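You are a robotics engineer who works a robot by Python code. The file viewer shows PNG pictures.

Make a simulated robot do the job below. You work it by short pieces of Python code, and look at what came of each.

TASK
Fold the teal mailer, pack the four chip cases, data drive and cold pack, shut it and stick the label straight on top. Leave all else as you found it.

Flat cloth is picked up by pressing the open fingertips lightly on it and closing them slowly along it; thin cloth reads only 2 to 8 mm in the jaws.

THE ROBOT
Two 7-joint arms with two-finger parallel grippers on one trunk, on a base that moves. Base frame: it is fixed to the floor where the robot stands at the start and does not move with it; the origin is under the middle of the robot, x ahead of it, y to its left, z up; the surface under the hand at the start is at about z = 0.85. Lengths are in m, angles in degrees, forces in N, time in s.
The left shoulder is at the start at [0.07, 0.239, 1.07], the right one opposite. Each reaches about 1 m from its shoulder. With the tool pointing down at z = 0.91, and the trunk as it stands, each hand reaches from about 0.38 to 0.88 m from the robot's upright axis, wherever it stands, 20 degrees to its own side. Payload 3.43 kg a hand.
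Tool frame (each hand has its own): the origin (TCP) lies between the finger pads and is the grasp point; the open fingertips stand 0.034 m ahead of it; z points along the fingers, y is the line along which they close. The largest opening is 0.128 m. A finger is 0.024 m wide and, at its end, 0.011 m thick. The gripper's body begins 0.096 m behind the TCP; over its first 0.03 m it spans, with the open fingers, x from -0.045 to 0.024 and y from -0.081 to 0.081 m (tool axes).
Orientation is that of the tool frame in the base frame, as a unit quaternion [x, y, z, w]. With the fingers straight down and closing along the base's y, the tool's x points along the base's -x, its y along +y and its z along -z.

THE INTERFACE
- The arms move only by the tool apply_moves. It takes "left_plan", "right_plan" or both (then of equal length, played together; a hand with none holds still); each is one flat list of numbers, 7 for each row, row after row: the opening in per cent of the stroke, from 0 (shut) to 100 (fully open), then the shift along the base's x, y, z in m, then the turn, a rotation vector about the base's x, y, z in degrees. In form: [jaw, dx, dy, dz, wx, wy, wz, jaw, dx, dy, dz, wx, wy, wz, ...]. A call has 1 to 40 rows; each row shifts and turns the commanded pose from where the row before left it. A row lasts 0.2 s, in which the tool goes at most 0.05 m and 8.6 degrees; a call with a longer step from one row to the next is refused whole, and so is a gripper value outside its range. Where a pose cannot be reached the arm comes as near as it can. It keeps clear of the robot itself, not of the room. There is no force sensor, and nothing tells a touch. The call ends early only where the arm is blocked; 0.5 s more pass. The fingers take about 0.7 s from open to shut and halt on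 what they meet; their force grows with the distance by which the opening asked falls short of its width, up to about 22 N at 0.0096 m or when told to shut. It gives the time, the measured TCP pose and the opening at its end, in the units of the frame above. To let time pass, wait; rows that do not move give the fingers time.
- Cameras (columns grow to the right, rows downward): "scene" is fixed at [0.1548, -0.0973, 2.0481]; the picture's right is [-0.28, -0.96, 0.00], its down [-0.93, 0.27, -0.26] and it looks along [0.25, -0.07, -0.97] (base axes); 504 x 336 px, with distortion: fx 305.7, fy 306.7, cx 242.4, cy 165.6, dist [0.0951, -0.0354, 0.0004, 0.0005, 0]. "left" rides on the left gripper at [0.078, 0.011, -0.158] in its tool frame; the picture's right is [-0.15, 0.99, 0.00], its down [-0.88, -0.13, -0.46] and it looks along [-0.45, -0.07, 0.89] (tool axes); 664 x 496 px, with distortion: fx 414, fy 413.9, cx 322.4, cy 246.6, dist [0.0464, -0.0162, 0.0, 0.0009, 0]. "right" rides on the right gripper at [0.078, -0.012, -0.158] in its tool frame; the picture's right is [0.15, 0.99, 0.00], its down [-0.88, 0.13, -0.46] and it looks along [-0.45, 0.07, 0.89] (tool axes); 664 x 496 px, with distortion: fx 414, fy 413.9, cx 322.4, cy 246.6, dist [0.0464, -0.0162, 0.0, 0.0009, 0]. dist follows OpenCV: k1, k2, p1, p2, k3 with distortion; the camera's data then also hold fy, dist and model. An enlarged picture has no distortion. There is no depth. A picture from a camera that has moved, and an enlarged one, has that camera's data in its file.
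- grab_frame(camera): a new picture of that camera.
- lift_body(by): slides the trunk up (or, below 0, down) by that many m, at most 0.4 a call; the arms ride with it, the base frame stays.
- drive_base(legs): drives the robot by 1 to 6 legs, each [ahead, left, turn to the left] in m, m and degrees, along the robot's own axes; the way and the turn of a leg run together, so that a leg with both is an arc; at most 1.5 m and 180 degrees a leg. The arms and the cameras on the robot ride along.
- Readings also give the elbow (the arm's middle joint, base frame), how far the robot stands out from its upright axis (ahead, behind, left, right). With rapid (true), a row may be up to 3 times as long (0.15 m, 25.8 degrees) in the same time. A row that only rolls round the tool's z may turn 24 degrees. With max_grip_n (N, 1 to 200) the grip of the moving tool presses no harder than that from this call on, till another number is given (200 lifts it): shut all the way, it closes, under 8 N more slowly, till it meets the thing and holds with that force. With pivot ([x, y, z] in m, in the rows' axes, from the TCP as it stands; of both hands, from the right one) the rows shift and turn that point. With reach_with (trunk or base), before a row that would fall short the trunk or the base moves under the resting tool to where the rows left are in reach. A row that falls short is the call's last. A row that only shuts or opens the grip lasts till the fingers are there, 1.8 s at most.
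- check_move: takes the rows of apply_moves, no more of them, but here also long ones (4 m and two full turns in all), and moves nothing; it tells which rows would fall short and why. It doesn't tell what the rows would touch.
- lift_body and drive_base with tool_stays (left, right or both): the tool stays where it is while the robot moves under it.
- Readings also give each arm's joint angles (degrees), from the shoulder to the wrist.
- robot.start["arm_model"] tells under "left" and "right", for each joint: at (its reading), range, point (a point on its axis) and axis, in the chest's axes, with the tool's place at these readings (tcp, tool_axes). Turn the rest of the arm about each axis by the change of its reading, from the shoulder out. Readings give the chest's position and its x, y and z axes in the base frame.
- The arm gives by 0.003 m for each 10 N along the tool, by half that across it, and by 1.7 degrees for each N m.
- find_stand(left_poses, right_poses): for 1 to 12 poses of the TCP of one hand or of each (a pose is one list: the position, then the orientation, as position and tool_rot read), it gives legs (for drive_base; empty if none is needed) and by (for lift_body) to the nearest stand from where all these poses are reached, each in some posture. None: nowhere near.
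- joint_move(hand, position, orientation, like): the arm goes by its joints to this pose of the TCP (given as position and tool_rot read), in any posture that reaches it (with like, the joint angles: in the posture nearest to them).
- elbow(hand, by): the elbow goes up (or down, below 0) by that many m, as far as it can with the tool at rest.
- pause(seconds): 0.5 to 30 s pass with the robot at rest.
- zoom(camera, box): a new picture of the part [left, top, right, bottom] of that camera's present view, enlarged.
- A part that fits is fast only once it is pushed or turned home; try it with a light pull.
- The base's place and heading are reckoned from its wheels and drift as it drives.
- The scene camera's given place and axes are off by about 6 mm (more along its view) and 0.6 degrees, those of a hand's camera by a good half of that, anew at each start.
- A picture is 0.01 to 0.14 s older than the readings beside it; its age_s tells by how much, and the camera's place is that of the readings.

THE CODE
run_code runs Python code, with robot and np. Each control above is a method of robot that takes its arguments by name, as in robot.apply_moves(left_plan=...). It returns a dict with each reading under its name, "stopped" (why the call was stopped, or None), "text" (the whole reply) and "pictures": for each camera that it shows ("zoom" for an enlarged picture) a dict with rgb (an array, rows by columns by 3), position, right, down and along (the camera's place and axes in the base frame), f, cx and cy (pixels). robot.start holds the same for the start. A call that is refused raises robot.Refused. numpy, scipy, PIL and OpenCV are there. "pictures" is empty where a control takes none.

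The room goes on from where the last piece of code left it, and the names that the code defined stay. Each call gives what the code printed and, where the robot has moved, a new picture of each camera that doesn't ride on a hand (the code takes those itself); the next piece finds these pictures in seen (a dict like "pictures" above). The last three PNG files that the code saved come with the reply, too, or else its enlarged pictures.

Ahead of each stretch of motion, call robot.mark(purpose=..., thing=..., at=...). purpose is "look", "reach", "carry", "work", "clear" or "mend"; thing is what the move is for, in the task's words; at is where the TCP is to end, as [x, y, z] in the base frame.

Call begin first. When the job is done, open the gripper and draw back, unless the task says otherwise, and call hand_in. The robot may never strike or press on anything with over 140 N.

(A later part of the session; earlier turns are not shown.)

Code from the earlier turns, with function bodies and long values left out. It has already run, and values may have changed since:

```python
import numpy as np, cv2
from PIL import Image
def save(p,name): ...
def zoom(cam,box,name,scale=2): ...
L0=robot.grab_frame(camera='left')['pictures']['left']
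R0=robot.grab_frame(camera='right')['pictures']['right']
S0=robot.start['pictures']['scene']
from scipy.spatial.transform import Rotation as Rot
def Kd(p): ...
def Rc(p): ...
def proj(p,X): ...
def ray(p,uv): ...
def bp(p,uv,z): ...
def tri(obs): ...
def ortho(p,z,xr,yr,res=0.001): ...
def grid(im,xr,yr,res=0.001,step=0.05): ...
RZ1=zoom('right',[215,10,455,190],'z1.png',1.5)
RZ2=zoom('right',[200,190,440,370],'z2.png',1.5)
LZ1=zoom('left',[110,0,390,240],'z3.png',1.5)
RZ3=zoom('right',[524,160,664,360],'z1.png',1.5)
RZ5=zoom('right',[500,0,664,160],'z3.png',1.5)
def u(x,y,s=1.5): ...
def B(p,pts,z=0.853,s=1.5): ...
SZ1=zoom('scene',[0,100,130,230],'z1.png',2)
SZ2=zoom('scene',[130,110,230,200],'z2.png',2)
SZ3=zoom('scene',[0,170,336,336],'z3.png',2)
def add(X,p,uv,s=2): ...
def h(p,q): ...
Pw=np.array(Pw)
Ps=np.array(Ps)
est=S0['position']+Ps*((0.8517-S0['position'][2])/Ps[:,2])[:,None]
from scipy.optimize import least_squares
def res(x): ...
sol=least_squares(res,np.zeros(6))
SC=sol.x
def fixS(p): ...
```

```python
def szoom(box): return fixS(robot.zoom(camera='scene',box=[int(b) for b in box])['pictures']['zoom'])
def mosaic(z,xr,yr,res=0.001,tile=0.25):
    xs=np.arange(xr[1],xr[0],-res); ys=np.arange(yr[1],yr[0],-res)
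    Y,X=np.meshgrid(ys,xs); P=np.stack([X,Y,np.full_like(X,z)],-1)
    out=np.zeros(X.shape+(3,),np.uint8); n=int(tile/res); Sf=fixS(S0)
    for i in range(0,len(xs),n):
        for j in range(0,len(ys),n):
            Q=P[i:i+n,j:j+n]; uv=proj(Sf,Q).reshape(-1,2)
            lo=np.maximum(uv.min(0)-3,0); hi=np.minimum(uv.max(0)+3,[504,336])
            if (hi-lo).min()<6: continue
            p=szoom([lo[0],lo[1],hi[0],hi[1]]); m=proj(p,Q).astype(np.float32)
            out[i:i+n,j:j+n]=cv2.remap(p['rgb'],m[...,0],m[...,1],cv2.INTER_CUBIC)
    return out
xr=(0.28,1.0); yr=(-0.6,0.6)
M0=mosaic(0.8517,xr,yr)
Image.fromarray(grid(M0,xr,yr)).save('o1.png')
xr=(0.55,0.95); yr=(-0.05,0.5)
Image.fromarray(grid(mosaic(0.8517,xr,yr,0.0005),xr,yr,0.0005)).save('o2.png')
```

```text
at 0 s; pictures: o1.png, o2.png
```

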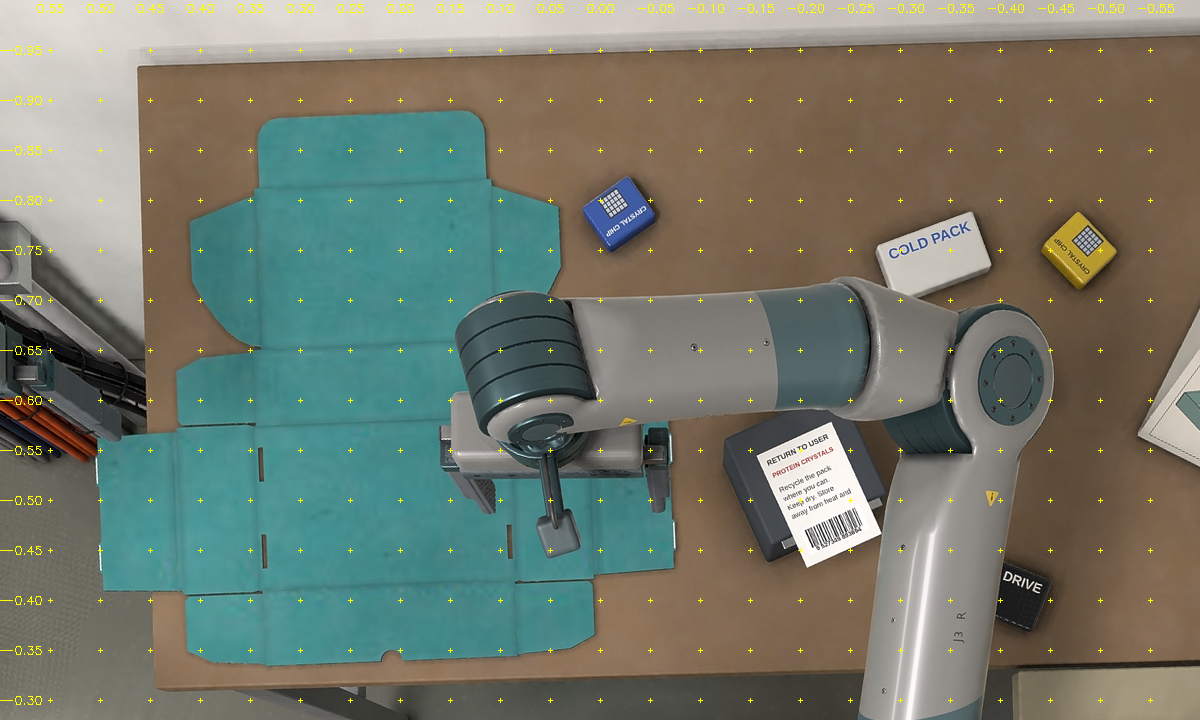

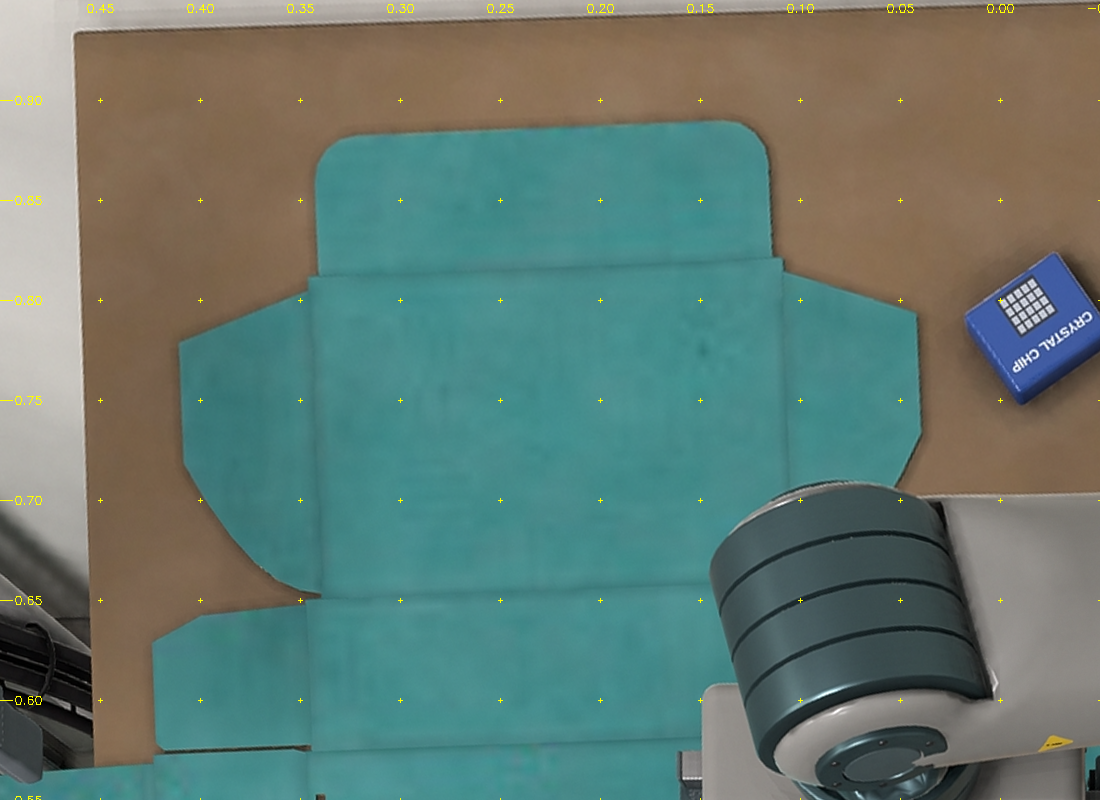

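```python
ST=robot.start
def pose(r,h): return np.array(r[h+'_position']),Rot.from_quat(r[h+'_tool_rot'])
def to_tool(p,r,h):
    P,R=pose(r,h); q=dict(p); Ri=R.inv()
    q['position']=Ri.apply(np.array(p['position'])-P)
    for k in('right','down','along'): q[k]=Ri.apply(np.array(p[k]))
    return q
def draw(p,segs,name,scale=1.5,col=(255,0,0)):
    im=cv2.resize(p['rgb'],None,fx=scale,fy=scale,interpolation=cv2.INTER_CUBIC)
    for s in segs:
        c=col
        if isinstance(s,tuple): s,c=s
        s=np.array(s,float)
        if len(s)==1:
            q=(proj(p,s)[0]+0.5)*scale-0.5; cv2.drawMarker(im,tuple(int(round(v)) for v in q),c,0,8,1); continue
        for a,b in zip(s[:-1],s[1:]):
            q=(proj(p,np.linspace(a,b,12))+0.5)*scale-0.5
            for e,f in zip(q[:-1],q[1:]):
                if min(e.min(),f.min())>-3000: cv2.line(im,tuple(int(round(v*4)) for v in e),tuple(int(round(v*4)) for v in f),c,1,cv2.LINE_AA,2)
    Image.fromarray(im).save(name); return im
def fingers(g):
    S=[]
    for s in(1,-1):
        y=s*g/2
        S.append([[0.012,y,-0.096],[0.012,y,0.034],[-0.012,y,0.034],[-0.012,y,-0.096]])
        S.append(([[0.012,y,0.034],[0.012,y+s*0.011,0.034],[0.012,y+s*0.011,-0.096]],(255,255,0)))
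    return S
Rt=to_tool(R0,ST,'right'); Lt=to_tool(L0,ST,'left')
draw(Rt,fingers(0.128),'z1.png'); draw(Lt,fingers(0.128),'z2.png')
def bpx(p,uv,x):
    v=ray(p,uv); t=(x-p['position'][0])/v[:,0]; return p['position']+v*t[:,None]
RZ3t=to_tool(RZ3,ST,'right')
print(bpx(RZ3t,[u(*q) for q in[(222,185),(250,186),(275,188),(305,208),(345,262),(420,342),(485,362),(540,410),(620,505),(720,605),(840,740),(685,740),(650,740)]],0.012))
print('foot',bp(fixS(SZ3),[u(455,365,2),u(310,378,2),u(410,350,2)],0.02))
print('base',bp(fixS(SZ3),[u(700,327,2),u(582,362,2),u(520,475,2),u(810,385,2)],0.2))
```

```text
[[ 0.012   0.0625  0.0284]
 [ 0.012   0.0665  0.0295]
 [ 0.012   0.0701  0.0301]
 [ 0.012   0.072   0.0242]
 [ 0.012   0.0713  0.0078]
 [ 0.012   0.0722 -0.0119]
 [ 0.012   0.0781 -0.0147]
 [ 0.012   0.0795 -0.0243]
 [ 0.012   0.0787 -0.0412]
 [ 0.012   0.0795 -0.0554]
 [ 0.012   0.0792 -0.0712]
 [ 0.012   0.0662 -0.0733]
 [ 0.012   0.0634 -0.0738]]
foot [[0.357  0.3944 0.02  ]
 [0.4122 0.6889 0.02  ]
 [0.4125 0.4787 0.02  ]]
base [[ 0.282  -0.1172  0.2   ]
 [ 0.2792  0.117   0.2   ]
 [ 0.1114  0.2754  0.2   ]
 [ 0.1208 -0.2898  0.2   ]]
at 0 s; pictures: z1.png, z2.png
```

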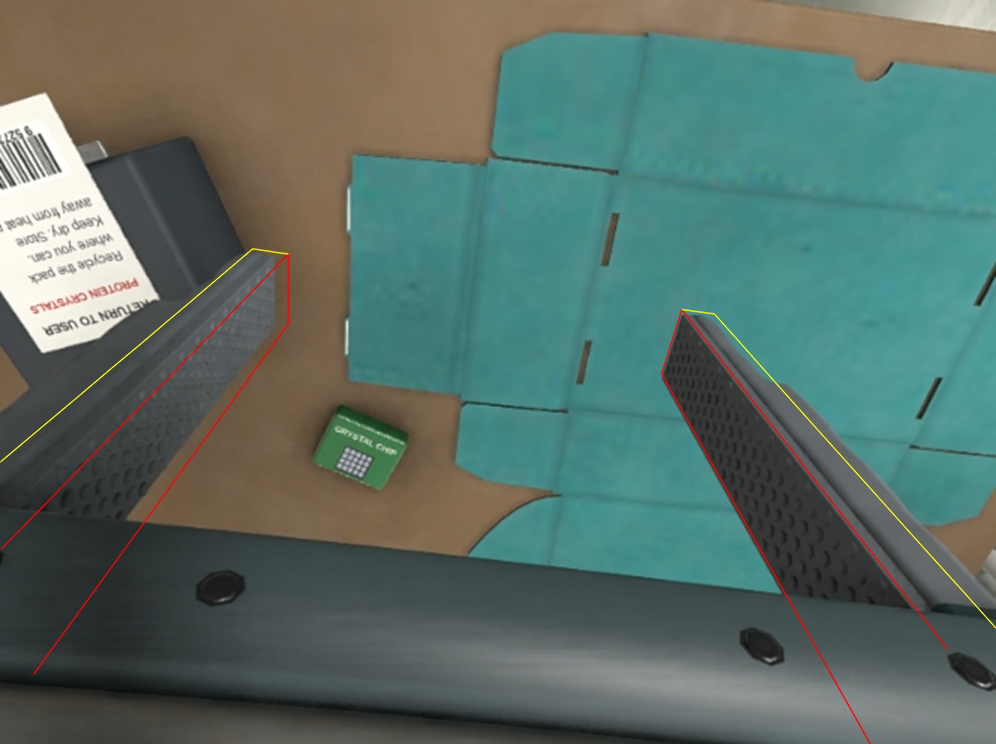

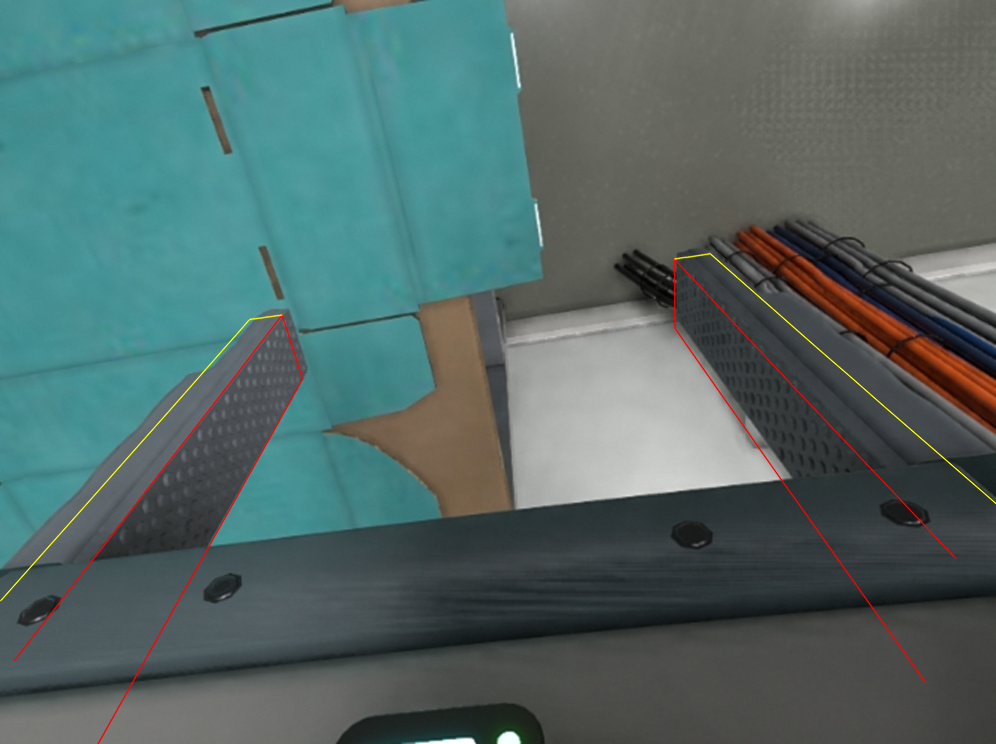

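```python
def multi(specs,name,cols=2):
    ps=[robot.zoom(camera=c,box=b)['pictures']['zoom'] for c,b in specs]
    H=max(p['rgb'].shape[0] for p in ps); W=max(p['rgb'].shape[1] for p in ps)
    rows=(len(ps)+cols-1)//cols; im=np.zeros((H*rows,W*cols,3),np.uint8)
    for i,p in enumerate(ps):
        h,w=p['rgb'].shape[:2]; im[H*(i//cols):H*(i//cols)+h,W*(i%cols):W*(i%cols)+w]=p['rgb']
    Image.fromarray(im).save(name); print(H,W); return ps
CR=multi([('right',[90,155,230,260]),('right',[420,195,560,300])],'z1.png')
CL=multi([('left',[110,195,250,300]),('left',[430,155,570,260])],'z2.png')
```

```text
498 664
498 664
at 0 s; pictures: z1.png, z2.png
```

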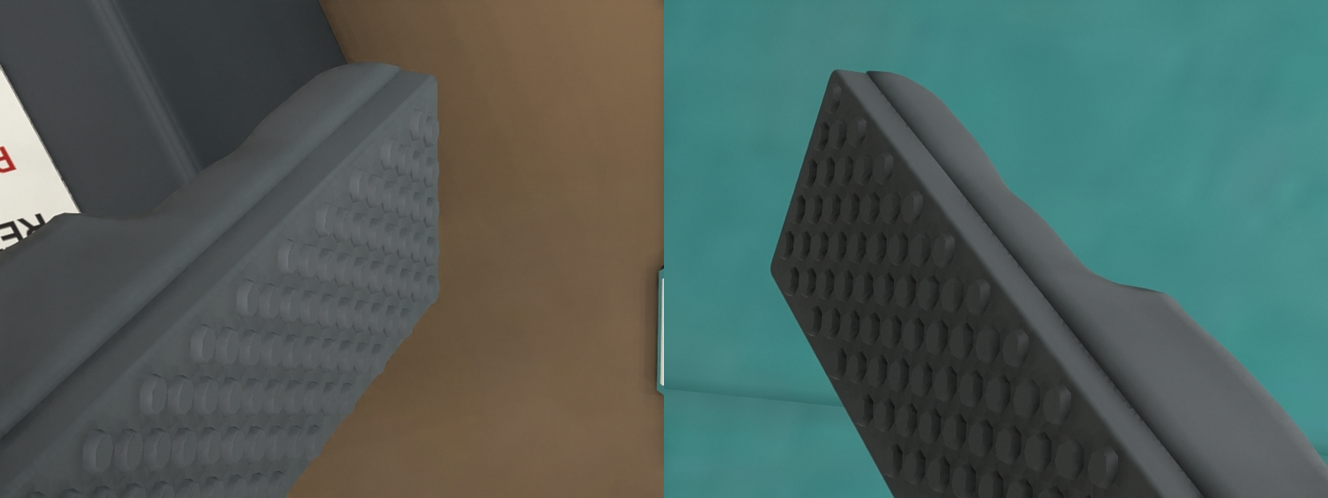

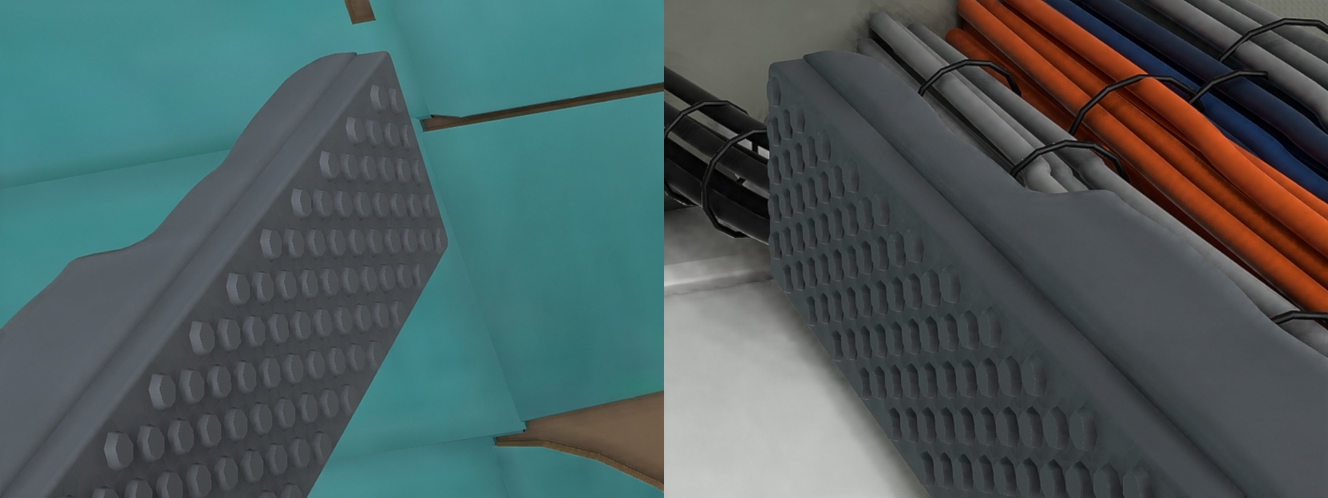

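```python
CAM0={'left':Lt['position'].copy(),'right':Rt['position'].copy()}
HC={'left':np.zeros(6),'right':np.zeros(6)}
def fixH(p,r,h,x=None):
    x=HC[h] if x is None else x
    P,R=pose(r,h); D=(R*Rot.from_rotvec(x[:3])*R.inv()).as_matrix(); q=dict(p)
    for k in('right','down','along'): q[k]=D@np.array(p[k])
    q['position']=np.array(p['position'])+R.apply(x[3:]); return q
padobs=[('right',CR[0],-1,(438,75),(438,298),(287,497)),('right',CR[1],1,(169,68),(105,270),(229,497)),
        ('left',CL[0],-1,(388,50),(448,246),(307,497)),('left',CL[1],1,(104,62),(107,282),(266,497))]
shared=[((843,342),(253,510)),((857,343),(268,508)),((793,444),(290,620)),((807,445),(305,618)),((931,165),(184,319)),((946,166),(200,316)),((778,513),(337,686))]
def padres(X,w,zt,g):
    out=[]
    for h,p,s,a,b,c in padobs:
        q=to_tool(fixH(p,ST,h,X[h]),ST,h)
        A=proj(q,[[w,s*g,zt],[-w,s*g,zt],[-w,s*g,-0.03]])
        out+=list((A[0]-a)/2)+list((A[1]-b)/2)
        d=A[2]-A[1]; d/=np.linalg.norm(d); e=np.array(c)-A[1]; out.append((d[0]*e[1]-d[1]*e[0])/2)
    return out
def res(x):
    X={'left':x[:6],'right':x[6:12]}
    out=padres(X,x[12],x[13],x[14])
    for a,b in shared:
        pa=bp(fixH(RZ3,ST,'right',X['right']),[u(*a)],x[15])[0]; pb=bp(fixH(LZ1,ST,'left',X['left']),[u(*b)],x[15])[0]
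        out+=list((pa-pb)[:2]/0.0007)
    for k in(0,6): out+=list(x[k:k+3]/np.radians(0.3))+list(x[k+3:k+6]/0.003)
    out+=[(x[12]-0.012)/0.0005,(x[13]-0.034)/0.0007,(x[14]-0.064)/0.0005,(x[15]-0.852)/0.004]
    return np.array(out)
sol=least_squares(res,np.r_[np.zeros(12),0.012,0.034,0.064,0.852],x_scale=0.001)
x=sol.x; print(np.degrees(x[:3]),x[3:6],np.degrees(x[6:9]),x[9:12],x[12:]); print(np.round(sol.fun,1))
print(np.sqrt(np.diag(np.linalg.inv(sol.jac.T@sol.jac))))
```

```text
[0.1787 0.1647 0.0186] [-0.0012 -0.001  -0.004 ] [ 0.0133  0.1509 -0.0586] [-0.0013  0.002   0.0058] [0.0118 0.0339 0.0643 0.8515]
[-0.2 -0.3  0.2 -0.2  0.3  0.1 -0.5 -0.1  0.7 -0.3 -0.6 -0.1 -0.1  0.1  0.5  0.6  1.1  0.2 -1.9 -0.7  0.3 -0.1 -0.2 -0.6  0.2  0.8 -0.3  0.2 -0.4
  0.7 -0.7  0.2  1.  -1.2  0.6  0.5  0.1 -0.4 -0.3 -1.3  0.   0.5 -0.2 -0.4  0.7  1.9 -0.3 -0.2  0.6 -0.1]
[0.0029 0.003  0.002  0.0007 0.0007 0.0013 0.0026 0.0024 0.0017 0.0006 0.0006 0.0012 0.0001 0.0007 0.0004 0.0016]
at 0 s; pictures: none, as the robot has not moved
```

```python
HC={'left':sol.x[:6].copy(),'right':sol.x[6:12].copy()}
ZC=0.8515
def hh(p,q,hand): return bp(fixH(p,ST,hand),[u(*q)],ZC)[0]
sl=[hh(RZ1,(811,543),'right'),hh(RZ1,(780,689),'right'),hh(RZ2,(797,154),'right'),hh(RZ2,(773,274),'right'),
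    hh(LZ1,(145,181),'left'),hh(LZ1,(192,317),'left'),hh(LZ1,(260,509),'left'),hh(LZ1,(297,619),'left')]
sl=np.array(sl); C0=sl.mean(0); d=sl[4:].mean(0)-sl[:4].mean(0); YAW0=np.degrees(np.arctan2(-d[0],d[1])); print(C0,YAW0)
def tobox(P,C=None,yaw=None):
    C=C0 if C is None else C; yaw=YAW0 if yaw is None else yaw
    return Rot.from_euler('z',-yaw,degrees=True).apply(np.array(P)-C)
print(tobox(sl))
def B(p,hand,pts):
    for n,q in pts.items(): print(n,tobox(hh(p,q,hand))[:2])
B(RZ1,'right',dict(innerR_front_tip=(85,381),innerR_front_root=(453,410),strip=(420,408),outerR_front_top=(456,391),outerR_front_root=(803,438),earFR_root_low=(818,428),earFR_root_top=(892,63),front_top_R=(893,53),earFR_ch1=(631,51),earFR_ch2=(498,104),earFR_tip_low=(468,364),slot1a=(802,542),slot1b=(821,545),tab1=(69,468),tab2=(66,596),tab0=(82,461)))
B(RZ2,'right',dict(innerR_back_tip=(134,264),innerR_back_root=(442,305),outerR_back_top=(442,319),outerR_back_root=(741,346),earBR_top_root=(696,570),lid_root=(721,581),earBR_ch1=(513,542),earBR_ch2=(429,495),earBR_low=(447,337)))
B(LZ1,'left',dict(outerL_front_root=(135,80),outerL_front_top=(434,11),innerL_back_tip=(848,575),outerL_back_top=(587,644),innerL_back_root=(587,630),outerL_back_root=(340,683),table_edge=(695,612),table_edge2=(720,745)))
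B(RZ5,'right',dict(n1=(549,180),n2=(667,197),nb=(587,255),edge1=(0,107),edge2=(995,239),tab_e=(995,112),tab_e2=(270,0),crease=(500,622)))
Lc=fixH(L0,ST,'left'); print(tobox(bp(Lc,[[217,288],[296,343],[336,343],[312,197],[289,260],[275,210]],ZC)))
for n,q in dict(lidFL=(310,277),lidFR=(783,258),lidBL=(321,595),dustL1=(179,343),dustL2=(184,463),dustR1=(917,314),dustR2=(922,434),tuck=(540,128),tuckL=(317,200),tuckR=(770,180),tabcorner=(75,33)).items():
    print(n,tobox([0.95-q[1]*0.0005,0.5-q[0]*0.0005,ZC]))
```

```text
[0.4971 0.2132 0.8515] 1.7908569674830812
[[-0.0603 -0.122   0.    ]
 [-0.0264 -0.122   0.    ]
 [ 0.0265 -0.122   0.    ]
 [ 0.0602 -0.1217  0.    ]
 [-0.0598  0.1219  0.    ]
 [-0.0264  0.1218  0.    ]
 [ 0.0263  0.1222  0.    ]
 [ 0.0598  0.1218  0.    ]]
innerR_front_tip [-0.076  -0.2834]
innerR_front_root [-0.0792 -0.2045]
strip [-0.0788 -0.2117]
outerR_front_top [-0.0832 -0.2044]
outerR_front_root [-0.0823 -0.1285]
earFR_root_low [-0.0847 -0.1257]
earFR_root_top [-0.155 -0.126]
front_top_R [-0.1567 -0.1262]
earFR_ch1 [-0.151  -0.1777]
earFR_ch2 [-0.1387 -0.2026]
earFR_tip_low [-0.089  -0.2025]
slot1a [-0.0602 -0.124 ]
slot1b [-0.0601 -0.1196]
tab1 [-0.0574 -0.2865]
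tab2 [-0.029  -0.2866]
tab0 [-0.0592 -0.2837]
innerR_back_tip [ 0.0762 -0.2835]
innerR_back_root [ 0.079  -0.2046]
outerR_back_top [ 0.0831 -0.2042]
outerR_back_root [ 0.0821 -0.126 ]
earBR_top_root [ 0.1551 -0.1257]
lid_root [ 0.158  -0.1181]
earBR_ch1 [ 0.1514 -0.1776]
earBR_ch2 [ 0.1384 -0.2022]
earBR_low [ 0.0883 -0.2023]
outerL_front_root [-0.0817  0.128 ]
outerL_front_top [-0.0828  0.2044]
innerL_back_tip [0.075  0.2831]
outerL_back_top [0.0825 0.204 ]
innerL_back_root [0.0782 0.205 ]
outerL_back_root [0.0816 0.1279]
table_edge [0.0783 0.2374]
table_edge2 [0.1222 0.2369]
n1 [-0.1569 -0.0109]
n2 [-0.1567  0.0109]
nb [-0.1461  0.0005]
edge1 [-0.1567 -0.1101]
edge2 [-0.1571  0.0719]
tab_e [-0.1762  0.0622]
tab_e2 [-0.1778 -0.0685]
crease [-0.0816  0.0088]
[[0.1581 0.121  0.    ]
 [0.2429 0.1864 0.    ]
 [0.2507 0.23   0.    ]
 [0.0778 0.2363 0.    ]
 [0.139  0.2011 0.    ]
 [0.0844 0.1997 0.    ]]
lidFL [0.3183 0.122  0.    ]
lidFR [ 0.3204 -0.1147  0.    ]
lidBL [0.1592 0.1214 0.    ]
dustL1 [0.2874 0.1885 0.    ]
dustL2 [0.2273 0.1878 0.    ]
dustR1 [ 0.2903 -0.1808  0.    ]
dustR2 [ 0.2303 -0.1814  0.    ]
tuck [0.3892 0.0047 0.    ]
tuckL [0.3567 0.1173 0.    ]
tuckR [ 0.3596 -0.1094  0.    ]
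tabcorner [0.4439 0.2356 0.    ]
at 0 s; pictures: none, as the robot has not moved
```

```python
AM=robot.start['arm_model']
def rotm(a,t):
    a=np.array(a,float); a=a/np.linalg.norm(a); K=np.array([[0,-a[2],a[1]],[a[2],0,-a[0]],[-a[1],a[0],0]])
    return np.eye(3)+np.sin(t)*K+(1-np.cos(t))*K@K
def fk(h,q,chest):
    m=AM[h]; R=np.eye(3); t=np.zeros(3); pts=[]; axs=[]
    for i in range(7):
        p=np.array(m['point'][i]); a=np.array(m['axis'][i])
        pts.append(R@p+t); axs.append(R@a)
        Ri=rotm(a,np.radians(q[i]-m['at'][i])); t=t+R@(p-Ri@p); R=R@Ri
    cp,cR=chest
    P=cR@(R@np.array(m['tcp'])+t)+cp; Rt_=cR@R@np.array(m['tool_axes']).T
    return P,Rt_,np.array(pts)@cR.T+cp,np.array(axs)@cR.T
def chest_of(r): return np.array(r['chest position']),np.array(r['chest axes']).T
for h in('left','right'):
    print(fk(h,ST[h+'_joint angles'],chest_of(ST))[:3])
    print(fk(h,ST[h+'_joint angles'],(np.array(ST['chest position']),np.array(ST['chest axes'])))[:1])
def ik(h,P,R,q0,chest,iters=60,center=0.0):
    rg=np.array(AM[h]['range']); q=np.array(q0,float); mid=rg.mean(1); half=(rg[:,1]-rg[:,0])/2
    Rm=R.as_matrix()
    for it in range(iters):
        p,Rr,pts,axs=fk(h,q,chest)
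        e=np.r_[P-p,0.3*Rot.from_matrix(Rm@Rr.T).as_rotvec()]
        J=np.r_[np.cross(axs,p-pts).T,0.3*axs.T]
        s=(q-mid)/half; w=1/(1+ 30*np.clip(np.abs(s)-0.85,0,1)/0.15)
        Jw=J*w; Jp=w[:,None]*(Jw.T@np.linalg.inv(Jw@Jw.T+1e-4*np.eye(6)))
        dq=Jp@e
        if center and it<iters-10: dq+=(np.eye(7)-np.linalg.pinv(J)@J)@(-center*s**7)
        dq=np.degrees(dq); m=np.abs(dq).max()
        if m>15: dq*=15/m
        q=np.clip(q+dq,rg[:,0],rg[:,1])
        if m<0.01: break
    p,Rr,pts,axs=fk(h,q,chest)
    return q,np.linalg.norm(P-p),np.degrees(Rot.from_matrix(Rm@Rr.T).magnitude()),pts
def tool(z,xh):
    z=np.array(z,float); z/=np.linalg.norm(z); x=np.array(xh,float); x-=z*(x@z); x/=np.linalg.norm(x)
    return Rot.from_matrix(np.c_[x,np.cross(z,x),z])
def RX(a): return Rot.from_euler('x',a,degrees=True)
def RY(a): return Rot.from_euler('y',a,degrees=True)
def RZ(a): return Rot.from_euler('z',a,degrees=True)
DOWN=tool([0,0,-1],[-1,0,0])
from scipy.spatial.transform import Slerp
def follow(h,q,poses,chest,verbose=True):
    p,Rr,_,_=fk(h,q,chest); R0_=Rot.from_matrix(Rr); out=[]
    for name,P,R in poses:
        n=int(max(np.linalg.norm(P-p)/0.04,np.degrees((R*R0_.inv()).magnitude())/12))+1
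        sl_=Slerp([0,1],Rot.concatenate([R0_,R])); worst=0
        for k in range(1,n+1):
            q,ep,er,pts=ik(h,p+(P-p)*k/n,sl_(k/n),q,chest,25,0.3); worst=max(worst,ep*1000+er)
        p,R0_=P,R; out.append((name,worst,q.copy(),pts[3]))
        if verbose: print('%-10s err %.1f'%(name,worst),np.round(q),'elbow',np.round(pts[3],2))
    return out
Cb=np.array([0.494,0.305,0.8515])
def W(p): return Cb+RZ(1.8).apply(p)
def WR(R): return RZ(1.8)*R
def side(a,s=1): return tool([0,-s*np.cos(np.radians(a)),-np.sin(np.radians(a))],[0,-s*np.sin(np.radians(a)),np.cos(np.radians(a))])
Hb=tool([0,-1,0],[1,0,0]); Hf=tool([0,-1,0],[-1,0,0])
def backp(a): return W(np.array([0.082,0,0])+RY(-a).apply([0.176,0.184,0])),WR(RY(-a)*Hb)
def frontp(a): return W(np.array([-0.082,0,0])+RY(a).apply([-0.042,0.199,0])),WR(RY(a)*Hf)
LP=[('b0',*backp(0)),('b60',*backp(60)),('b125',*backp(125)),('b90',*backp(90)),('f0',*frontp(0)),('f125',*frontp(125)),('earF',W([-0.1,0.21,0.06]),WR(side(35))),('earB',W([0.1,0.21,0.06]),WR(side(35))),('lift',W([0,0.3,0]),WR(side(35))),('over',W([0,0.12,0.13]),WR(side(35))),('sq',W([0,0.12,0.06]),WR(DOWN))]
for st in[(0.0,0.3,0.0),(0.03,0.3,0.15),(0.0,0.25,0.15)]:
    ch=(np.array([st[0],st[1],1.068+st[2]]),np.eye(3)); print(st)
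    follow('left',ST['left_joint angles'],LP,ch)
```

```text
(array([0.5108, 0.4691, 1.0537]), array([[-1.    , -0.0001,  0.0024],
       [-0.0001,  1.    ,  0.0018],
       [-0.0024,  0.0018, -1.    ]]), array([[0.0696, 0.1638, 1.0688],
       [0.0696, 0.2399, 1.0687],
       [0.1159, 0.3586, 1.0853],
       [0.2502, 0.6234, 1.1387],
       [0.3446, 0.5925, 1.1917],
       [0.5103, 0.4686, 1.2897],
       [0.5104, 0.4688, 1.2347]]))
(array([0.5109, 0.4692, 1.0593]),)
(array([0.4375, 0.0049, 1.0863]), array([[-1.    , -0.0002,  0.0032],
       [-0.0001,  1.    ,  0.0007],
       [-0.0032,  0.0007, -1.    ]]), array([[ 0.0696, -0.1628,  1.0687],
       [ 0.0696, -0.239 ,  1.0688],
       [ 0.1933, -0.2635,  1.0937],
       [ 0.484 , -0.2927,  1.1684],
       [ 0.4897, -0.1957,  1.2252],
       [ 0.4368,  0.0048,  1.3223],
       [ 0.4369,  0.0048,  1.2673]]))
(array([0.4374, 0.0049, 1.0896]),)
(0.0, 0.3, 0.0)
b0         err 0.4 [  51.   15.    5.   45.   97. -102. -172.] elbow [0.41 0.65 0.84]
b60        err 57.3 [  48.    4.   26.   94.   91. -114. -172.] elbow [0.4  0.58 0.81]
b125       err 181.1 [  48.   -3.   45.  138.  120. -115. -172.] elbow [0.4  0.54 0.8 ]
b90        err 149.4 [  47.    1.   31.  115.  100. -115. -172.] elbow [0.4  0.56 0.8 ]
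f0         err 330.6 [  74.   -9.  100.  135.  164. -115. -172.] elbow [0.48 0.5  0.95]
f125       err 311.8 [  19.    2.   34.  123.  110. -115. -172.] elbow [0.23 0.57 0.67]
earF       err 68.9 [  32.   24.   16.  143.  112. -115. -172.] elbow [0.3  0.72 0.76]
earB       err 119.8 [  44.   23.    1.  117.   92. -115. -172.] elbow [0.36 0.71 0.81]
lift       err 142.2 [  30.   29.   16.  127.  104. -115. -172.] elbow [0.28 0.75 0.76]
over       err 125.7 [  48.   17.   -1.  129.   96. -115. -172.] elbow [0.39 0.66 0.82]
sq         err 244.4 [  83.   11.  -61.  144.  106. -115. -172.] elbow [0.49 0.59 1.04]
(0.03, 0.3, 0.15)
b0         err 39.3 [  38.   12.   10.   50.   91. -101. -172.] elbow [0.38 0.63 0.91]
b60        err 94.6 [  34.    2.   27.   98.   91. -115. -172.] elbow [0.36 0.57 0.88]
b125       err 268.7 [  37.   -8.   57.  137.  132. -115. -172.] elbow [0.37 0.51 0.89]
b90        err 216.8 [  31.    0.   33.  120.  101. -115. -172.] elbow [0.34 0.56 0.87]
f0         err 484.0 [ 109.   39.  147.  100.  164. -114.  -92.] elbow [0.41 0.82 1.3 ]
f125       err 97.9 [170. 119. 147. 113. 153. -51. 104.] elbow [0.09 0.91 1.  ]
earF       err 104.7 [170.  98. 147. 137. 113. -32. 110.] elbow [0.11 0.96 1.14]
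earB       err 328.1 [170. 111. 147. 124. 113. -45. 117.] elbow [0.09 0.93 1.05]
lift       err 287.6 [170. 102. 147. 116. 128. -45.  91.] elbow [0.1  0.95 1.11]
over       err 271.0 [170. 114. 147. 143.  92. -40. 143.] elbow [0.09 0.92 1.03]
sq         err 445.9 [ 170.  147.  147.  144.   44. -115.   65.] elbow [0.06 0.76 0.85]
(0.0, 0.25, 0.15)
b0         err 58.5 [  42.   16.    9.   43.   92. -101. -172.] elbow [0.37 0.61 0.94]
b60        err 106.2 [  37.    6.   29.   91.   92. -115. -172.] elbow [0.34 0.55 0.9 ]
b125       err 278.0 [  38.   -5.   60.  126.  133. -115. -172.] elbow [0.35 0.48 0.89]
b90        err 226.4 [  34.    4.   36.  112.  103. -115. -172.] elbow [0.33 0.53 0.88]
f0         err 441.7 [170. 116. 147. 106. 157. -59. -30.] elbow [0.06 0.87 1.02]
f125       err 122.5 [170. 115. 147. 107. 159. -57. 101.] elbow [0.06 0.87 1.02]
earF       err 123.7 [170.  92. 147. 129. 132. -34.  93.] elbow [0.09 0.92 1.18]
earB       err 344.2 [170. 106. 147. 118. 124. -46. 107.] elbow [0.07 0.9  1.08]
lift       err 304.7 [170. 100. 147. 109. 135. -49.  84.] elbow [0.08 0.91 1.13]
over       err 276.3 [170. 102. 147. 137. 113. -34. 124.] elbow [0.07 0.9  1.11]
sq         err 482.1 [ 170.  147.  147.  144.   49. -115.   65.] elbow [0.03 0.71 0.85]
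at 0 s; pictures: none, as the robot has not moved
```

```python
def side(a,s=1): return RX(-s*(90-a))*DOWN   # a: elevation of the hand; s=1 from the left
print(side(45).as_matrix())
Hb=Hf
LP=[('b0',*backp(0)),('b60',*backp(60)),('b125',*backp(125)),('b90',*backp(90)),('f0',*frontp(0)),('f125',*frontp(125)),('earF',W([-0.1,0.21,0.06]),WR(side(40))),('earB',W([0.1,0.21,0.06]),WR(side(40))),('lift',W([0,0.3,0]),WR(side(40))),('over',W([0,0.12,0.13]),WR(side(60))),('sq',W([0,0.12,0.06]),WR(DOWN))]
RP=[('pin',W([-0.02,-0.05,0.034]),WR(RY(-30)*DOWN)),('pin2',W([0,-0.05,0.034]),WR(side(70,-1))),('earF',W([-0.1,-0.21,0.06]),WR(side(40,-1))),('earB',W([0.1,-0.21,0.06]),WR(side(40,-1))),('lift',W([0,-0.3,0.03]),WR(side(45,-1))),('over',W([0,-0.12,0.13]),WR(side(60,-1))),('sq',W([0,-0.12,0.06]),WR(DOWN))]
for st in[(0.0,0.3,0.0),(0.0,0.3,0.15),(-0.05,0.33,0.15),(0.0,0.36,0.2)]:
    ch=(np.array([st[0],st[1],1.068+st[2]]),np.eye(3)); print(st)
    follow('left',ST['left_joint angles'],LP,ch)
    follow('right',ST['right_joint angles'],RP,ch)
```

```text
[[-1.      0.      0.    ]
 [ 0.      0.7071 -0.7071]
 [-0.     -0.7071 -0.7071]]
(0.0, 0.3, 0.0)
b0         err 0.0 [ 53.  23. -19.  45. 120. -92.   4.] elbow [0.4  0.7  0.85]
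b60        err 0.0 [ 46.  28.  -8.  83. 118. -85. -24.] elbow [0.36 0.74 0.83]
b125       err 0.0 [ 22.  32.   7. 120. 120. -78. -72.] elbow [0.24 0.77 0.75]
b90        err 0.0 [ 37.  32.  -3. 103. 120. -79. -43.] elbow [0.31 0.77 0.8 ]
f0         err 0.0 [ -8.  35.  11. 126. 124. -77.  28.] elbow [0.05 0.79 0.72]
f125       err 0.0 [  5.  53.  -9. 120. 137. -60. 143.] elbow [0.12 0.88 0.81]
earF       err 0.0 [ 28.  65. -15. 137. 111. -73.  59.] elbow [0.18 0.92 0.92]
earB       err 0.0 [ 57.  52. -42. 101. 111. -79.  43.] elbow [0.31 0.86 0.94]
lift       err 0.0 [ 35.  70. -32. 112. 119. -72.  30.] elbow [0.18 0.94 0.95]
over       err 0.0 [ 87.  48. -66. 122. 107. -80.  77.] elbow [0.37 0.84 1.07]
sq         err 0.0 [106.  35. -98. 120. 103. -85.  86.] elbow [0.42 0.76 1.17]
pin        err 0.0 [ 111.   19. -107.  137. -111.   82.  -60.] elbow [ 0.46 -0.05  1.21]
pin2       err 0.0 [ 96.  35. -92. 119. -82.  69. -98.] elbow [ 0.43 -0.16  1.11]
earF       err 0.0 [  69.   76.  -67.  134.  -59.   56. -134.] elbow [ 0.19 -0.35  1.03]
earB       err 0.0 [  61.   49.  -46.   97.  -68.   80. -140.] elbow [ 0.34 -0.25  0.94]
lift       err 0.0 [  45.   65.  -35.  111.  -66.   82. -143.] elbow [ 0.23 -0.32  0.95]
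over       err 0.0 [  90.   47.  -70.  119.  -71.   79. -107.] elbow [ 0.38 -0.23  1.08]
sq         err 0.0 [107.  33. -99. 118. -77.  84. -98.] elbow [ 0.43 -0.14  1.18]
(0.0, 0.3, 0.15)
b0         err 16.8 [ 58.  15. -17.   8. 110. -99. -24.] elbow [0.43 0.64 1.02]
b60        err 83.8 [  69.   16.  -23.    2.  114. -114.  -79.] elbow [0.47 0.64 1.1 ]
b125       err 192.6 [  9.  26.   7. 111. 116. -85. -94.] elbow [0.16 0.73 0.85]
b90        err 0.0 [ 25.  31.  -5.  96. 119. -81. -62.] elbow [0.25 0.75 0.9 ]
f0         err 0.0 [-13.  32.   1. 108. 121. -80.   3.] elbow [0.02 0.77 0.86]
f125       err 0.0 [ -2.  38.  -7. 104. 126. -74. 131.] elbow [0.09 0.8  0.88]
earF       err 0.0 [  8.  61. -19. 131.  97. -66.  43.] elbow [0.13 0.91 1.01]
earB       err 0.0 [ 40.  48. -38.  96. 102. -75.  31.] elbow [0.28 0.84 1.01]
lift       err 0.0 [ 19.  62. -30. 104. 109. -68.  18.] elbow [0.16 0.91 1.03]
over       err 0.0 [ 64.  48. -62. 124.  89. -77.  73.] elbow [0.35 0.84 1.1 ]
sq         err 0.0 [ 85.  35. -97. 120.  82. -84.  88.] elbow [0.43 0.76 1.19]
pin        err 0.0 [  89.   18. -115.  133. -135.   88.  -59.] elbow [ 0.48 -0.04  1.2 ]
pin2       err 0.0 [  79.   34.  -95.  117. -100.   65.  -99.] elbow [ 0.43 -0.16  1.15]
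earF       err 0.0 [  48.   73.  -70.  128.  -71.   46. -146.] elbow [ 0.19 -0.34  1.12]
earB       err 0.0 [  42.   43.  -38.   93.  -79.   79. -151.] elbow [ 0.31 -0.22  1.  ]
lift       err 0.0 [  24.   55.  -23.  105.  -80.   82. -154.] elbow [ 0.2  -0.28  0.99]
over       err 0.0 [  69.   47.  -69.  122.  -88.   74. -111.] elbow [ 0.36 -0.23  1.12]
sq         err 0.0 [ 87.  33. -99. 118. -97.  82. -96.] elbow [ 0.44 -0.15  1.2 ]
(-0.05, 0.33, 0.15)
b0         err 42.5 [ 59.  13. -15.  10. 108. -93. -22.] elbow [0.39 0.65 1.03]
b60        err 22.1 [ 44.  21. -12.  62. 114. -88. -46.] elbow [0.32 0.72 0.95]
b125       err 0.0 [ 16.  27.  -3. 105. 115. -79. -96.] elbow [0.15 0.76 0.86]
b90        err 0.0 [ 32.  27. -10.  88. 117. -81. -65.] elbow [0.25 0.76 0.91]
f0         err 0.0 [ -4.  30.  -4. 104. 118. -78.   6.] elbow [0.02 0.78 0.85]
f125       err 0.0 [  7.  35. -12.  99. 124. -73. 132.] elbow [0.09 0.81 0.87]
earF       err 0.0 [ 21.  56. -30. 125.  95. -67.  46.] elbow [0.14 0.91 0.99]
earB       err 0.0 [ 48.  42. -44.  87. 102. -75.  30.] elbow [0.28 0.84 1.01]
lift       err 0.0 [ 30.  56. -38.  98. 107. -69.  20.] elbow [0.17 0.91 1.01]
over       err 0.0 [ 68.  42. -66. 115.  90. -76.  70.] elbow [0.33 0.83 1.11]
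sq         err 0.0 [ 86.  29. -97. 110.  84. -83.  83.] elbow [0.4  0.75 1.19]
pin        err 0.0 [  87.   26. -110.  129. -135.   84.  -71.] elbow [ 0.41 -0.07  1.18]
pin2       err 0.0 [  79.   36.  -93.  109.  -95.   65. -110.] elbow [ 0.37 -0.14  1.15]
earF       err 0.0 [  40.   69.  -54.  118.  -68.   57. -152.] elbow [ 0.14 -0.3   1.09]
earB       err 0.0 [  46.   38.  -33.   79.  -82.   88. -158.] elbow [ 0.28 -0.16  1.  ]
lift       err 0.0 [  31.   52.  -26.   93.  -79.   87. -160.] elbow [ 0.18 -0.24  1.  ]
over       err 0.0 [  77.   49.  -78.  112.  -81.   69. -122.] elbow [ 0.32 -0.21  1.16]
sq         err 0.0 [  88.   35.  -99.  110.  -95.   81. -106.] elbow [ 0.39 -0.13  1.2 ]
(0.0, 0.36, 0.2)
b0         err 25.2 [ 54.  11. -16.  10. 108. -93. -26.] elbow [0.43 0.67 1.05]
b60        err 3.5 [ 34.  21. -12.  73. 114. -83. -46.] elbow [0.32 0.75 0.95]
b125       err 0.0 [   7.   25.   -4.  110.  112.  -77. -101.] elbow [0.15 0.78 0.89]
b90        err 0.0 [ 22.  26. -10.  95. 115. -77. -67.] elbow [0.25 0.78 0.92]
f0         err 0.0 [-11.  28.  -7. 104. 116. -76.  -1.] elbow [0.03 0.79 0.89]
f125       err 0.0 [ -1.  32. -13. 101. 120. -72. 127.] elbow [0.09 0.82 0.9 ]
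earF       err 0.0 [ 12.  53. -31. 130.  85. -63.  47.] elbow [0.15 0.93 1.01]
earB       err 0.0 [ 38.  42. -42.  96.  96. -70.  33.] elbow [0.29 0.87 1.02]
lift       err 0.0 [ 20.  56. -36. 104. 102. -63.  21.] elbow [0.18 0.94 1.04]
over       err 0.0 [ 60.  40. -66. 123.  79. -76.  77.] elbow [0.37 0.85 1.11]
sq         err 0.0 [ 80.  26. -97. 115.  77. -83.  92.] elbow [0.46 0.76 1.2 ]
pin        err 0.0 [  78.   29. -113.  134. -146.   88.  -68.] elbow [ 0.44 -0.06  1.18]
pin2       err 0.0 [  69.   42.  -90.  117. -104.   66. -108.] elbow [ 0.39 -0.14  1.15]
earF       err 0.0 [  16.   71.  -38.  120.  -70.   56. -160.] elbow [ 0.13 -0.28  1.12]
earB       err 0.0 [  35.   41.  -27.   85.  -83.   87. -161.] elbow [ 0.28 -0.15  1.01]
lift       err 0.0 [  17.   52.  -15.   95.  -82.   88. -166.] elbow [ 0.18 -0.21  1.02]
over       err 0.0 [  76.   56.  -86.  120.  -85.   62. -122.] elbow [ 0.32 -0.22  1.21]
sq         err 0.0 [  81.   41.  -99.  119. -103.   81. -102.] elbow [ 0.41 -0.14  1.21]
at 0 s; pictures: none, as the robot has not moved
```

```python
LAST={'r':robot.start}
CMD={}
def sync(h=None,r=None):
    r=r or LAST['r']
    for k in([h] if h else['left','right']):
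        P,R=pose(r,k); j=CMD[k][2] if k in CMD else 100.
        CMD[k]=(P,R,j)
sync()
BUF={'left':[],'right':[]}
def tail(h): return BUF[h][-1] if BUF[h] else CMD[h]
def ease(t,a=0.5): return (1-a)*t+a*(3*t*t-2*t**3)
def path(h,f,n=None,v=0.045,w=8.0,a=0.5):
    """f(t)->(P,R,jaw)"""
    m=n or 1
    while True:
        L=[tail(h)]+[f(ease(k/m,a)) for k in range(1,m+1)]
        dp=max(np.linalg.norm(b[0]-a_[0]) for a_,b in zip(L[:-1],L[1:])); dr=max(np.degrees((b[1]*a_[1].inv()).magnitude()) for a_,b in zip(L[:-1],L[1:]))
        if dp<=v and dr<=w: break
        m+=1
        if m>150: raise Exception('path jumps: %.3f %.1f'%(dp,dr))
    BUF[h]+=L[1:]; return m
def to(h,P=None,R=None,j=None,via=(),n=None,v=0.045,w=8.0,a=0.5,rt=(0,1),jt=(0,1)):
    P0,R0_,j0=tail(h); P=P0 if P is None else np.array(P,float); R=R0_ if R is None else R; j=j0 if j is None else j
    cp=[P0]+[np.array(c,float) for c in via]+[P]; rv=(R*R0_.inv()).as_rotvec()
    def f(t):
        q=list(cp)
        while len(q)>1: q=[(1-t)*x+t*y for x,y in zip(q[:-1],q[1:])]
        tr=np.clip((t-rt[0])/(rt[1]-rt[0]),0,1); tj=np.clip((t-jt[0])/(jt[1]-jt[0]),0,1)
        return q[0],Rot.from_rotvec(rv*tr)*R0_,j0+(j-j0)*tj
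    return path(h,f,n,v,w,a)
def hold(h,n,j=None):
    P,R,j0=tail(h); BUF[h]+=[(P,R,j0 if j is None else j)]*n
def level():
    n=max(len(BUF['left']),len(BUF['right']))
    for h in BUF: hold(h,n-len(BUF[h]))
def clear():
    for h in BUF: BUF[h]=[]
def rows(h,L,start):
    out=[]; p=start
    for q in L:
        out+=[float(np.clip(q[2],0,100))]+list(map(float,q[0]-p[0]))+list(map(float,np.degrees((q[1]*p[1].inv()).as_rotvec()))); p=q
    return out
def report(r):
    for h in('left','right'):
        P,R=pose(r,h); print(h,'pos',P,'err mm',np.round((P-CMD[h][0])*1000,1),'rot err',np.round(np.degrees((R*CMD[h][1].inv()).as_rotvec()),1),'open',r[h+'_opening'],'q',r[h+'_joint angles'],'elb',r[h+'_elbow'])
    print('t',r['time'],'stopped',r['stopped'])
def check():
    hs=[h for h in BUF if BUF[h]]
    if len(hs)==2: level()
    n=len(BUF[hs[0]]); k=int(np.ceil(n/40)); idx=sorted(set(list(range(k-1,n,k))+[n-1]))[-40:]
    r=robot.check_move(**{h+'_plan':rows(h,[BUF[h][i] for i in idx],CMD[h]) for h in hs}); print(n,'rows;',r['text'])
def run(quiet=False,**kw):
    hs=[h for h in BUF if BUF[h]]
    if len(hs)==2: level()
    try:
        while BUF[hs[0]]:
            args={h+'_plan':rows(h,BUF[h][:40],CMD[h]) for h in hs}
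            r=robot.apply_moves(**args,**kw); LAST['r']=r
            for h in hs: CMD[h]=BUF[h][:40][-1]; BUF[h]=BUF[h][40:]
            if r['stopped']: print('STOPPED',r['text']); break
    finally: clear()
    if not quiet: report(r)
    return r
def grab(h,name=None):
    p=fixH(robot.grab_frame(camera=h)['pictures'][h],LAST['r'],h)
    if name: save(p,name)
    return p
def hzoom(h,box): return fixH(robot.zoom(camera=h,box=[int(b) for b in box])['pictures']['zoom'],LAST['r'],h)
robot.mark(purpose='reach',thing='teal mailer',at=[0.442,0.305,1.087])
r=robot.drive_base(legs=[[0.0,0.30,0]]); LAST['r']=r; sync(); print(r['text'])
R1=grab('right','r.png'); L1=grab('left','l.png')
```

```text
time: 2.6
left_position: [0.514, 0.7773, 1.0502]
left_tool_rot: [-0.002, 1.0, -0.002, -0.001]
left_opening: 0.128
left_joint angles: [109.6, 67.5, -80.6, 100.5, 103.4, -115.3, 36.6]
left_elbow: [0.2488, 0.9281, 1.1417]
right_position: [0.4404, 0.3126, 1.0853]
right_tool_rot: [-0.001, 1.0, -0.002, -0.001]
right_opening: 0.1281
right_joint angles: [101.4, 10.9, -61.1, 107.7, -68.0, 115.1, -75.3]
right_elbow: [0.483, 0.0153, 1.171]
trunk travel left (down, up): [-0.55, 0.39]
robot x, y, heading: [0.0007, 0.304, 0.0]
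stands out: [0.574, 0.299, 0.701, 0.363]
chest position: [0.0032, 0.306, 1.0698]
chest axes: [[1.0, 0.0024, -0.0037], [-0.0024, 1.0, -0.0024], [0.0037, 0.0024, 1.0]]
at 3 s; pictures: scene, r.png, l.png
```

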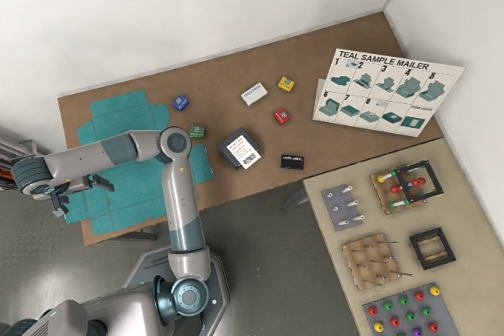

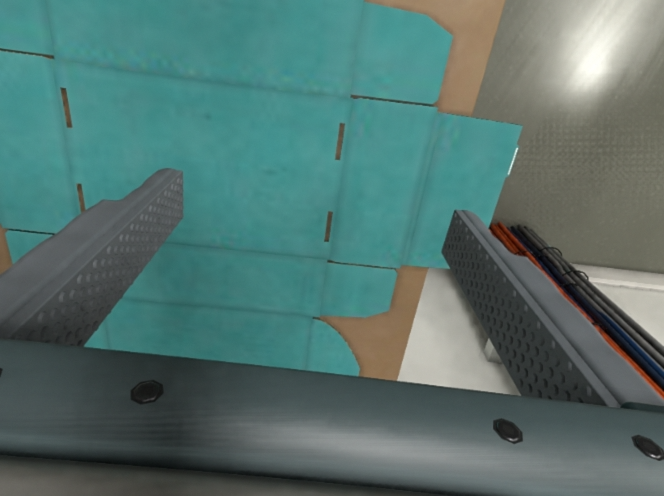

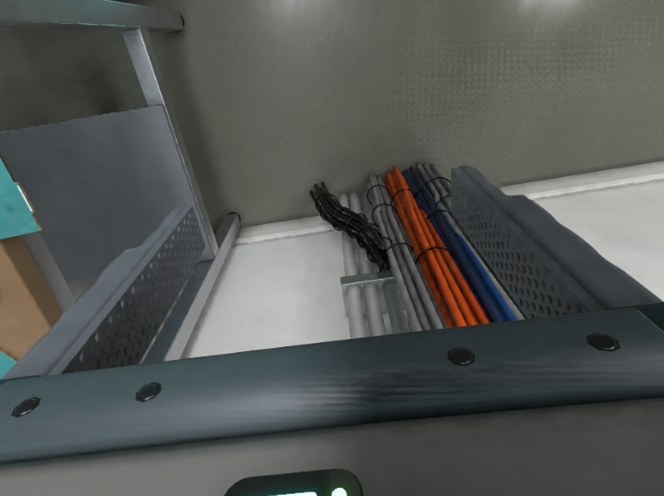

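```python
def mirror(pl): return [[x,-y] for x,y in pl]
def box_model(C,yaw,A=None):
    """panels as 3-D polylines. A: crease angles (deg)"""
    a=dict(F=0,B=0,lid=0,tuck=0,dL=0,dR=0,FL=0,FR=0,BL=0,BR=0,L1=0,L2=0,L3=0,R1=0,R2=0,R3=0); a.update(A or {})
    def T(par,p,R): 
        M=np.eye(4); M[:3,:3]=R.as_matrix(); M[:3,3]=np.array(p)-R.apply(p); return par@M
    base=np.eye(4); base[:3,:3]=RZ(yaw).as_matrix(); base[:3,3]=C
    out={}; Ts={}
    def put(n,M,pl):
        P=np.array([[x,y,0,1] for x,y in pl+[pl[0]]])@M.T; out[n]=P[:,:3]; Ts[n]=M
    put('base',base,[[-.082,-.128],[-.082,.128],[.082,.128],[.082,-.128]])
    F=T(base,[-.082,0,0],RY(a['F'])); Bk=T(base,[.082,0,0],RY(-a['B']))
    put('F',F,[[-.082,-.126],[-.157,-.126],[-.157,-.011],[-.146,0],[-.157,.011],[-.157,.126],[-.082,.126]]); put('B',Bk,[[.082,-.126],[.158,-.126],[.158,.126],[.082,.126]])
    Ld=T(Bk,[.158,0,0],RY(-a['lid'])); put('lid',Ld,[[.158,-.118],[.319,-.118],[.319,.118],[.158,.118]])
    put('tuck',T(Ld,[.319,0,0],RY(-a['tuck'])),[[.319,-.113],[.370,-.113],[.383,-.107],[.389,-.094],[.389,.094],[.383,.107],[.370,.113],[.319,.113]])
    for s,n in((1,'L'),(-1,'R')):
        m=lambda pl:[[x,s*y] for x,y in pl]
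        put('d'+n,T(Ld,[0,s*.118,0],RX(s*a['d'+n])),m([[.160,.118],[.169,.142],[.19,.161],[.229,.1845],[.289,.1845],[.313,.118]]))
        ear=[[.0847,.126],[.0855,.199],[.089,.2025],[.1387,.2025],[.151,.1777],[.155,.126]]
        put('F'+n,T(F,[0,s*.126,0],RX(s*a['F'+n])),m([[-x,y] for x,y in ear])); put('B'+n,T(Bk,[0,s*.126,0],RX(s*a['B'+n])),m(ear))
        S1=T(base,[0,s*.128,0],RX(s*a[n+'1'])); put(n+'1',S1,m([[-.083,.128],[-.083,.2045],[.083,.2045],[.083,.128]]))
        S2=T(S1,[0,s*.2045,0],RX(s*a[n+'2'])); put(n+'2',S2,m([[-.079,.2045],[-.079,.2117],[.079,.2117],[.079,.2045]]))
        S3=T(S2,[0,s*.2117,0],RX(s*a[n+'3'])); put(n+'3',S3,m([[-.079,.2117],[-.076,.2835],[-.059,.2835],[-.0574,.2866],[-.029,.2866],[-.027,.2835],[.027,.2835],[.029,.2866],[.0574,.2866],[.059,.2835],[.076,.2835],[.079,.2117]]))
        for k,t in((0,1),(1,-1)): put('slot%s%d'%(n,k),base,m([[t*.0264,.1197],[t*.060,.1197],[t*.060,.124],[t*.0264,.124]]))
    box_model.T=Ts
    return out
draw(R1,list(box_model(C0,YAW0).values()),'z1.png',2)
L0c=fixH(L0,ST,'left')
for a,b in[((497,153),(394,169)),((530,148),(432,165)),((413,177),(312,190)),((502,297),(341,282))]: print(tri([(L0c,np.array(a,float)),(L1,np.array(b,float))]))
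xr=(0.28,1.0); yr=(-0.6,0.1)
Image.fromarray(grid(mosaic(0.87,xr,yr,0.0007),xr,yr,0.0007)).save('o1.png')
SD=szoom([212,118,272,178]); Image.fromarray(SD['rgb']).resize((1008,672),Image.LANCZOS).save('z2.png'); print(SD['rgb'].shape)
```

```text
(array([ 0.8267,  0.9465, -0.0347]), [array([-0. , -0.4]), array([0. , 0.4])])
(array([ 0.8559,  1.0804, -0.1216]), [array([0. , 0.3]), array([-0. , -0.3])])
(array([0.8481, 0.6896, 0.0023]), [array([-0.1, -1.3]), array([0.2, 1.3])])
(array([0.8878, 0.7519, 0.5452]), [array([  1.1, -18.4]), array([-1.7, 17.7])])
(332, 504, 3)
at 3 s; pictures: z1.png, o1.png, z2.png
```

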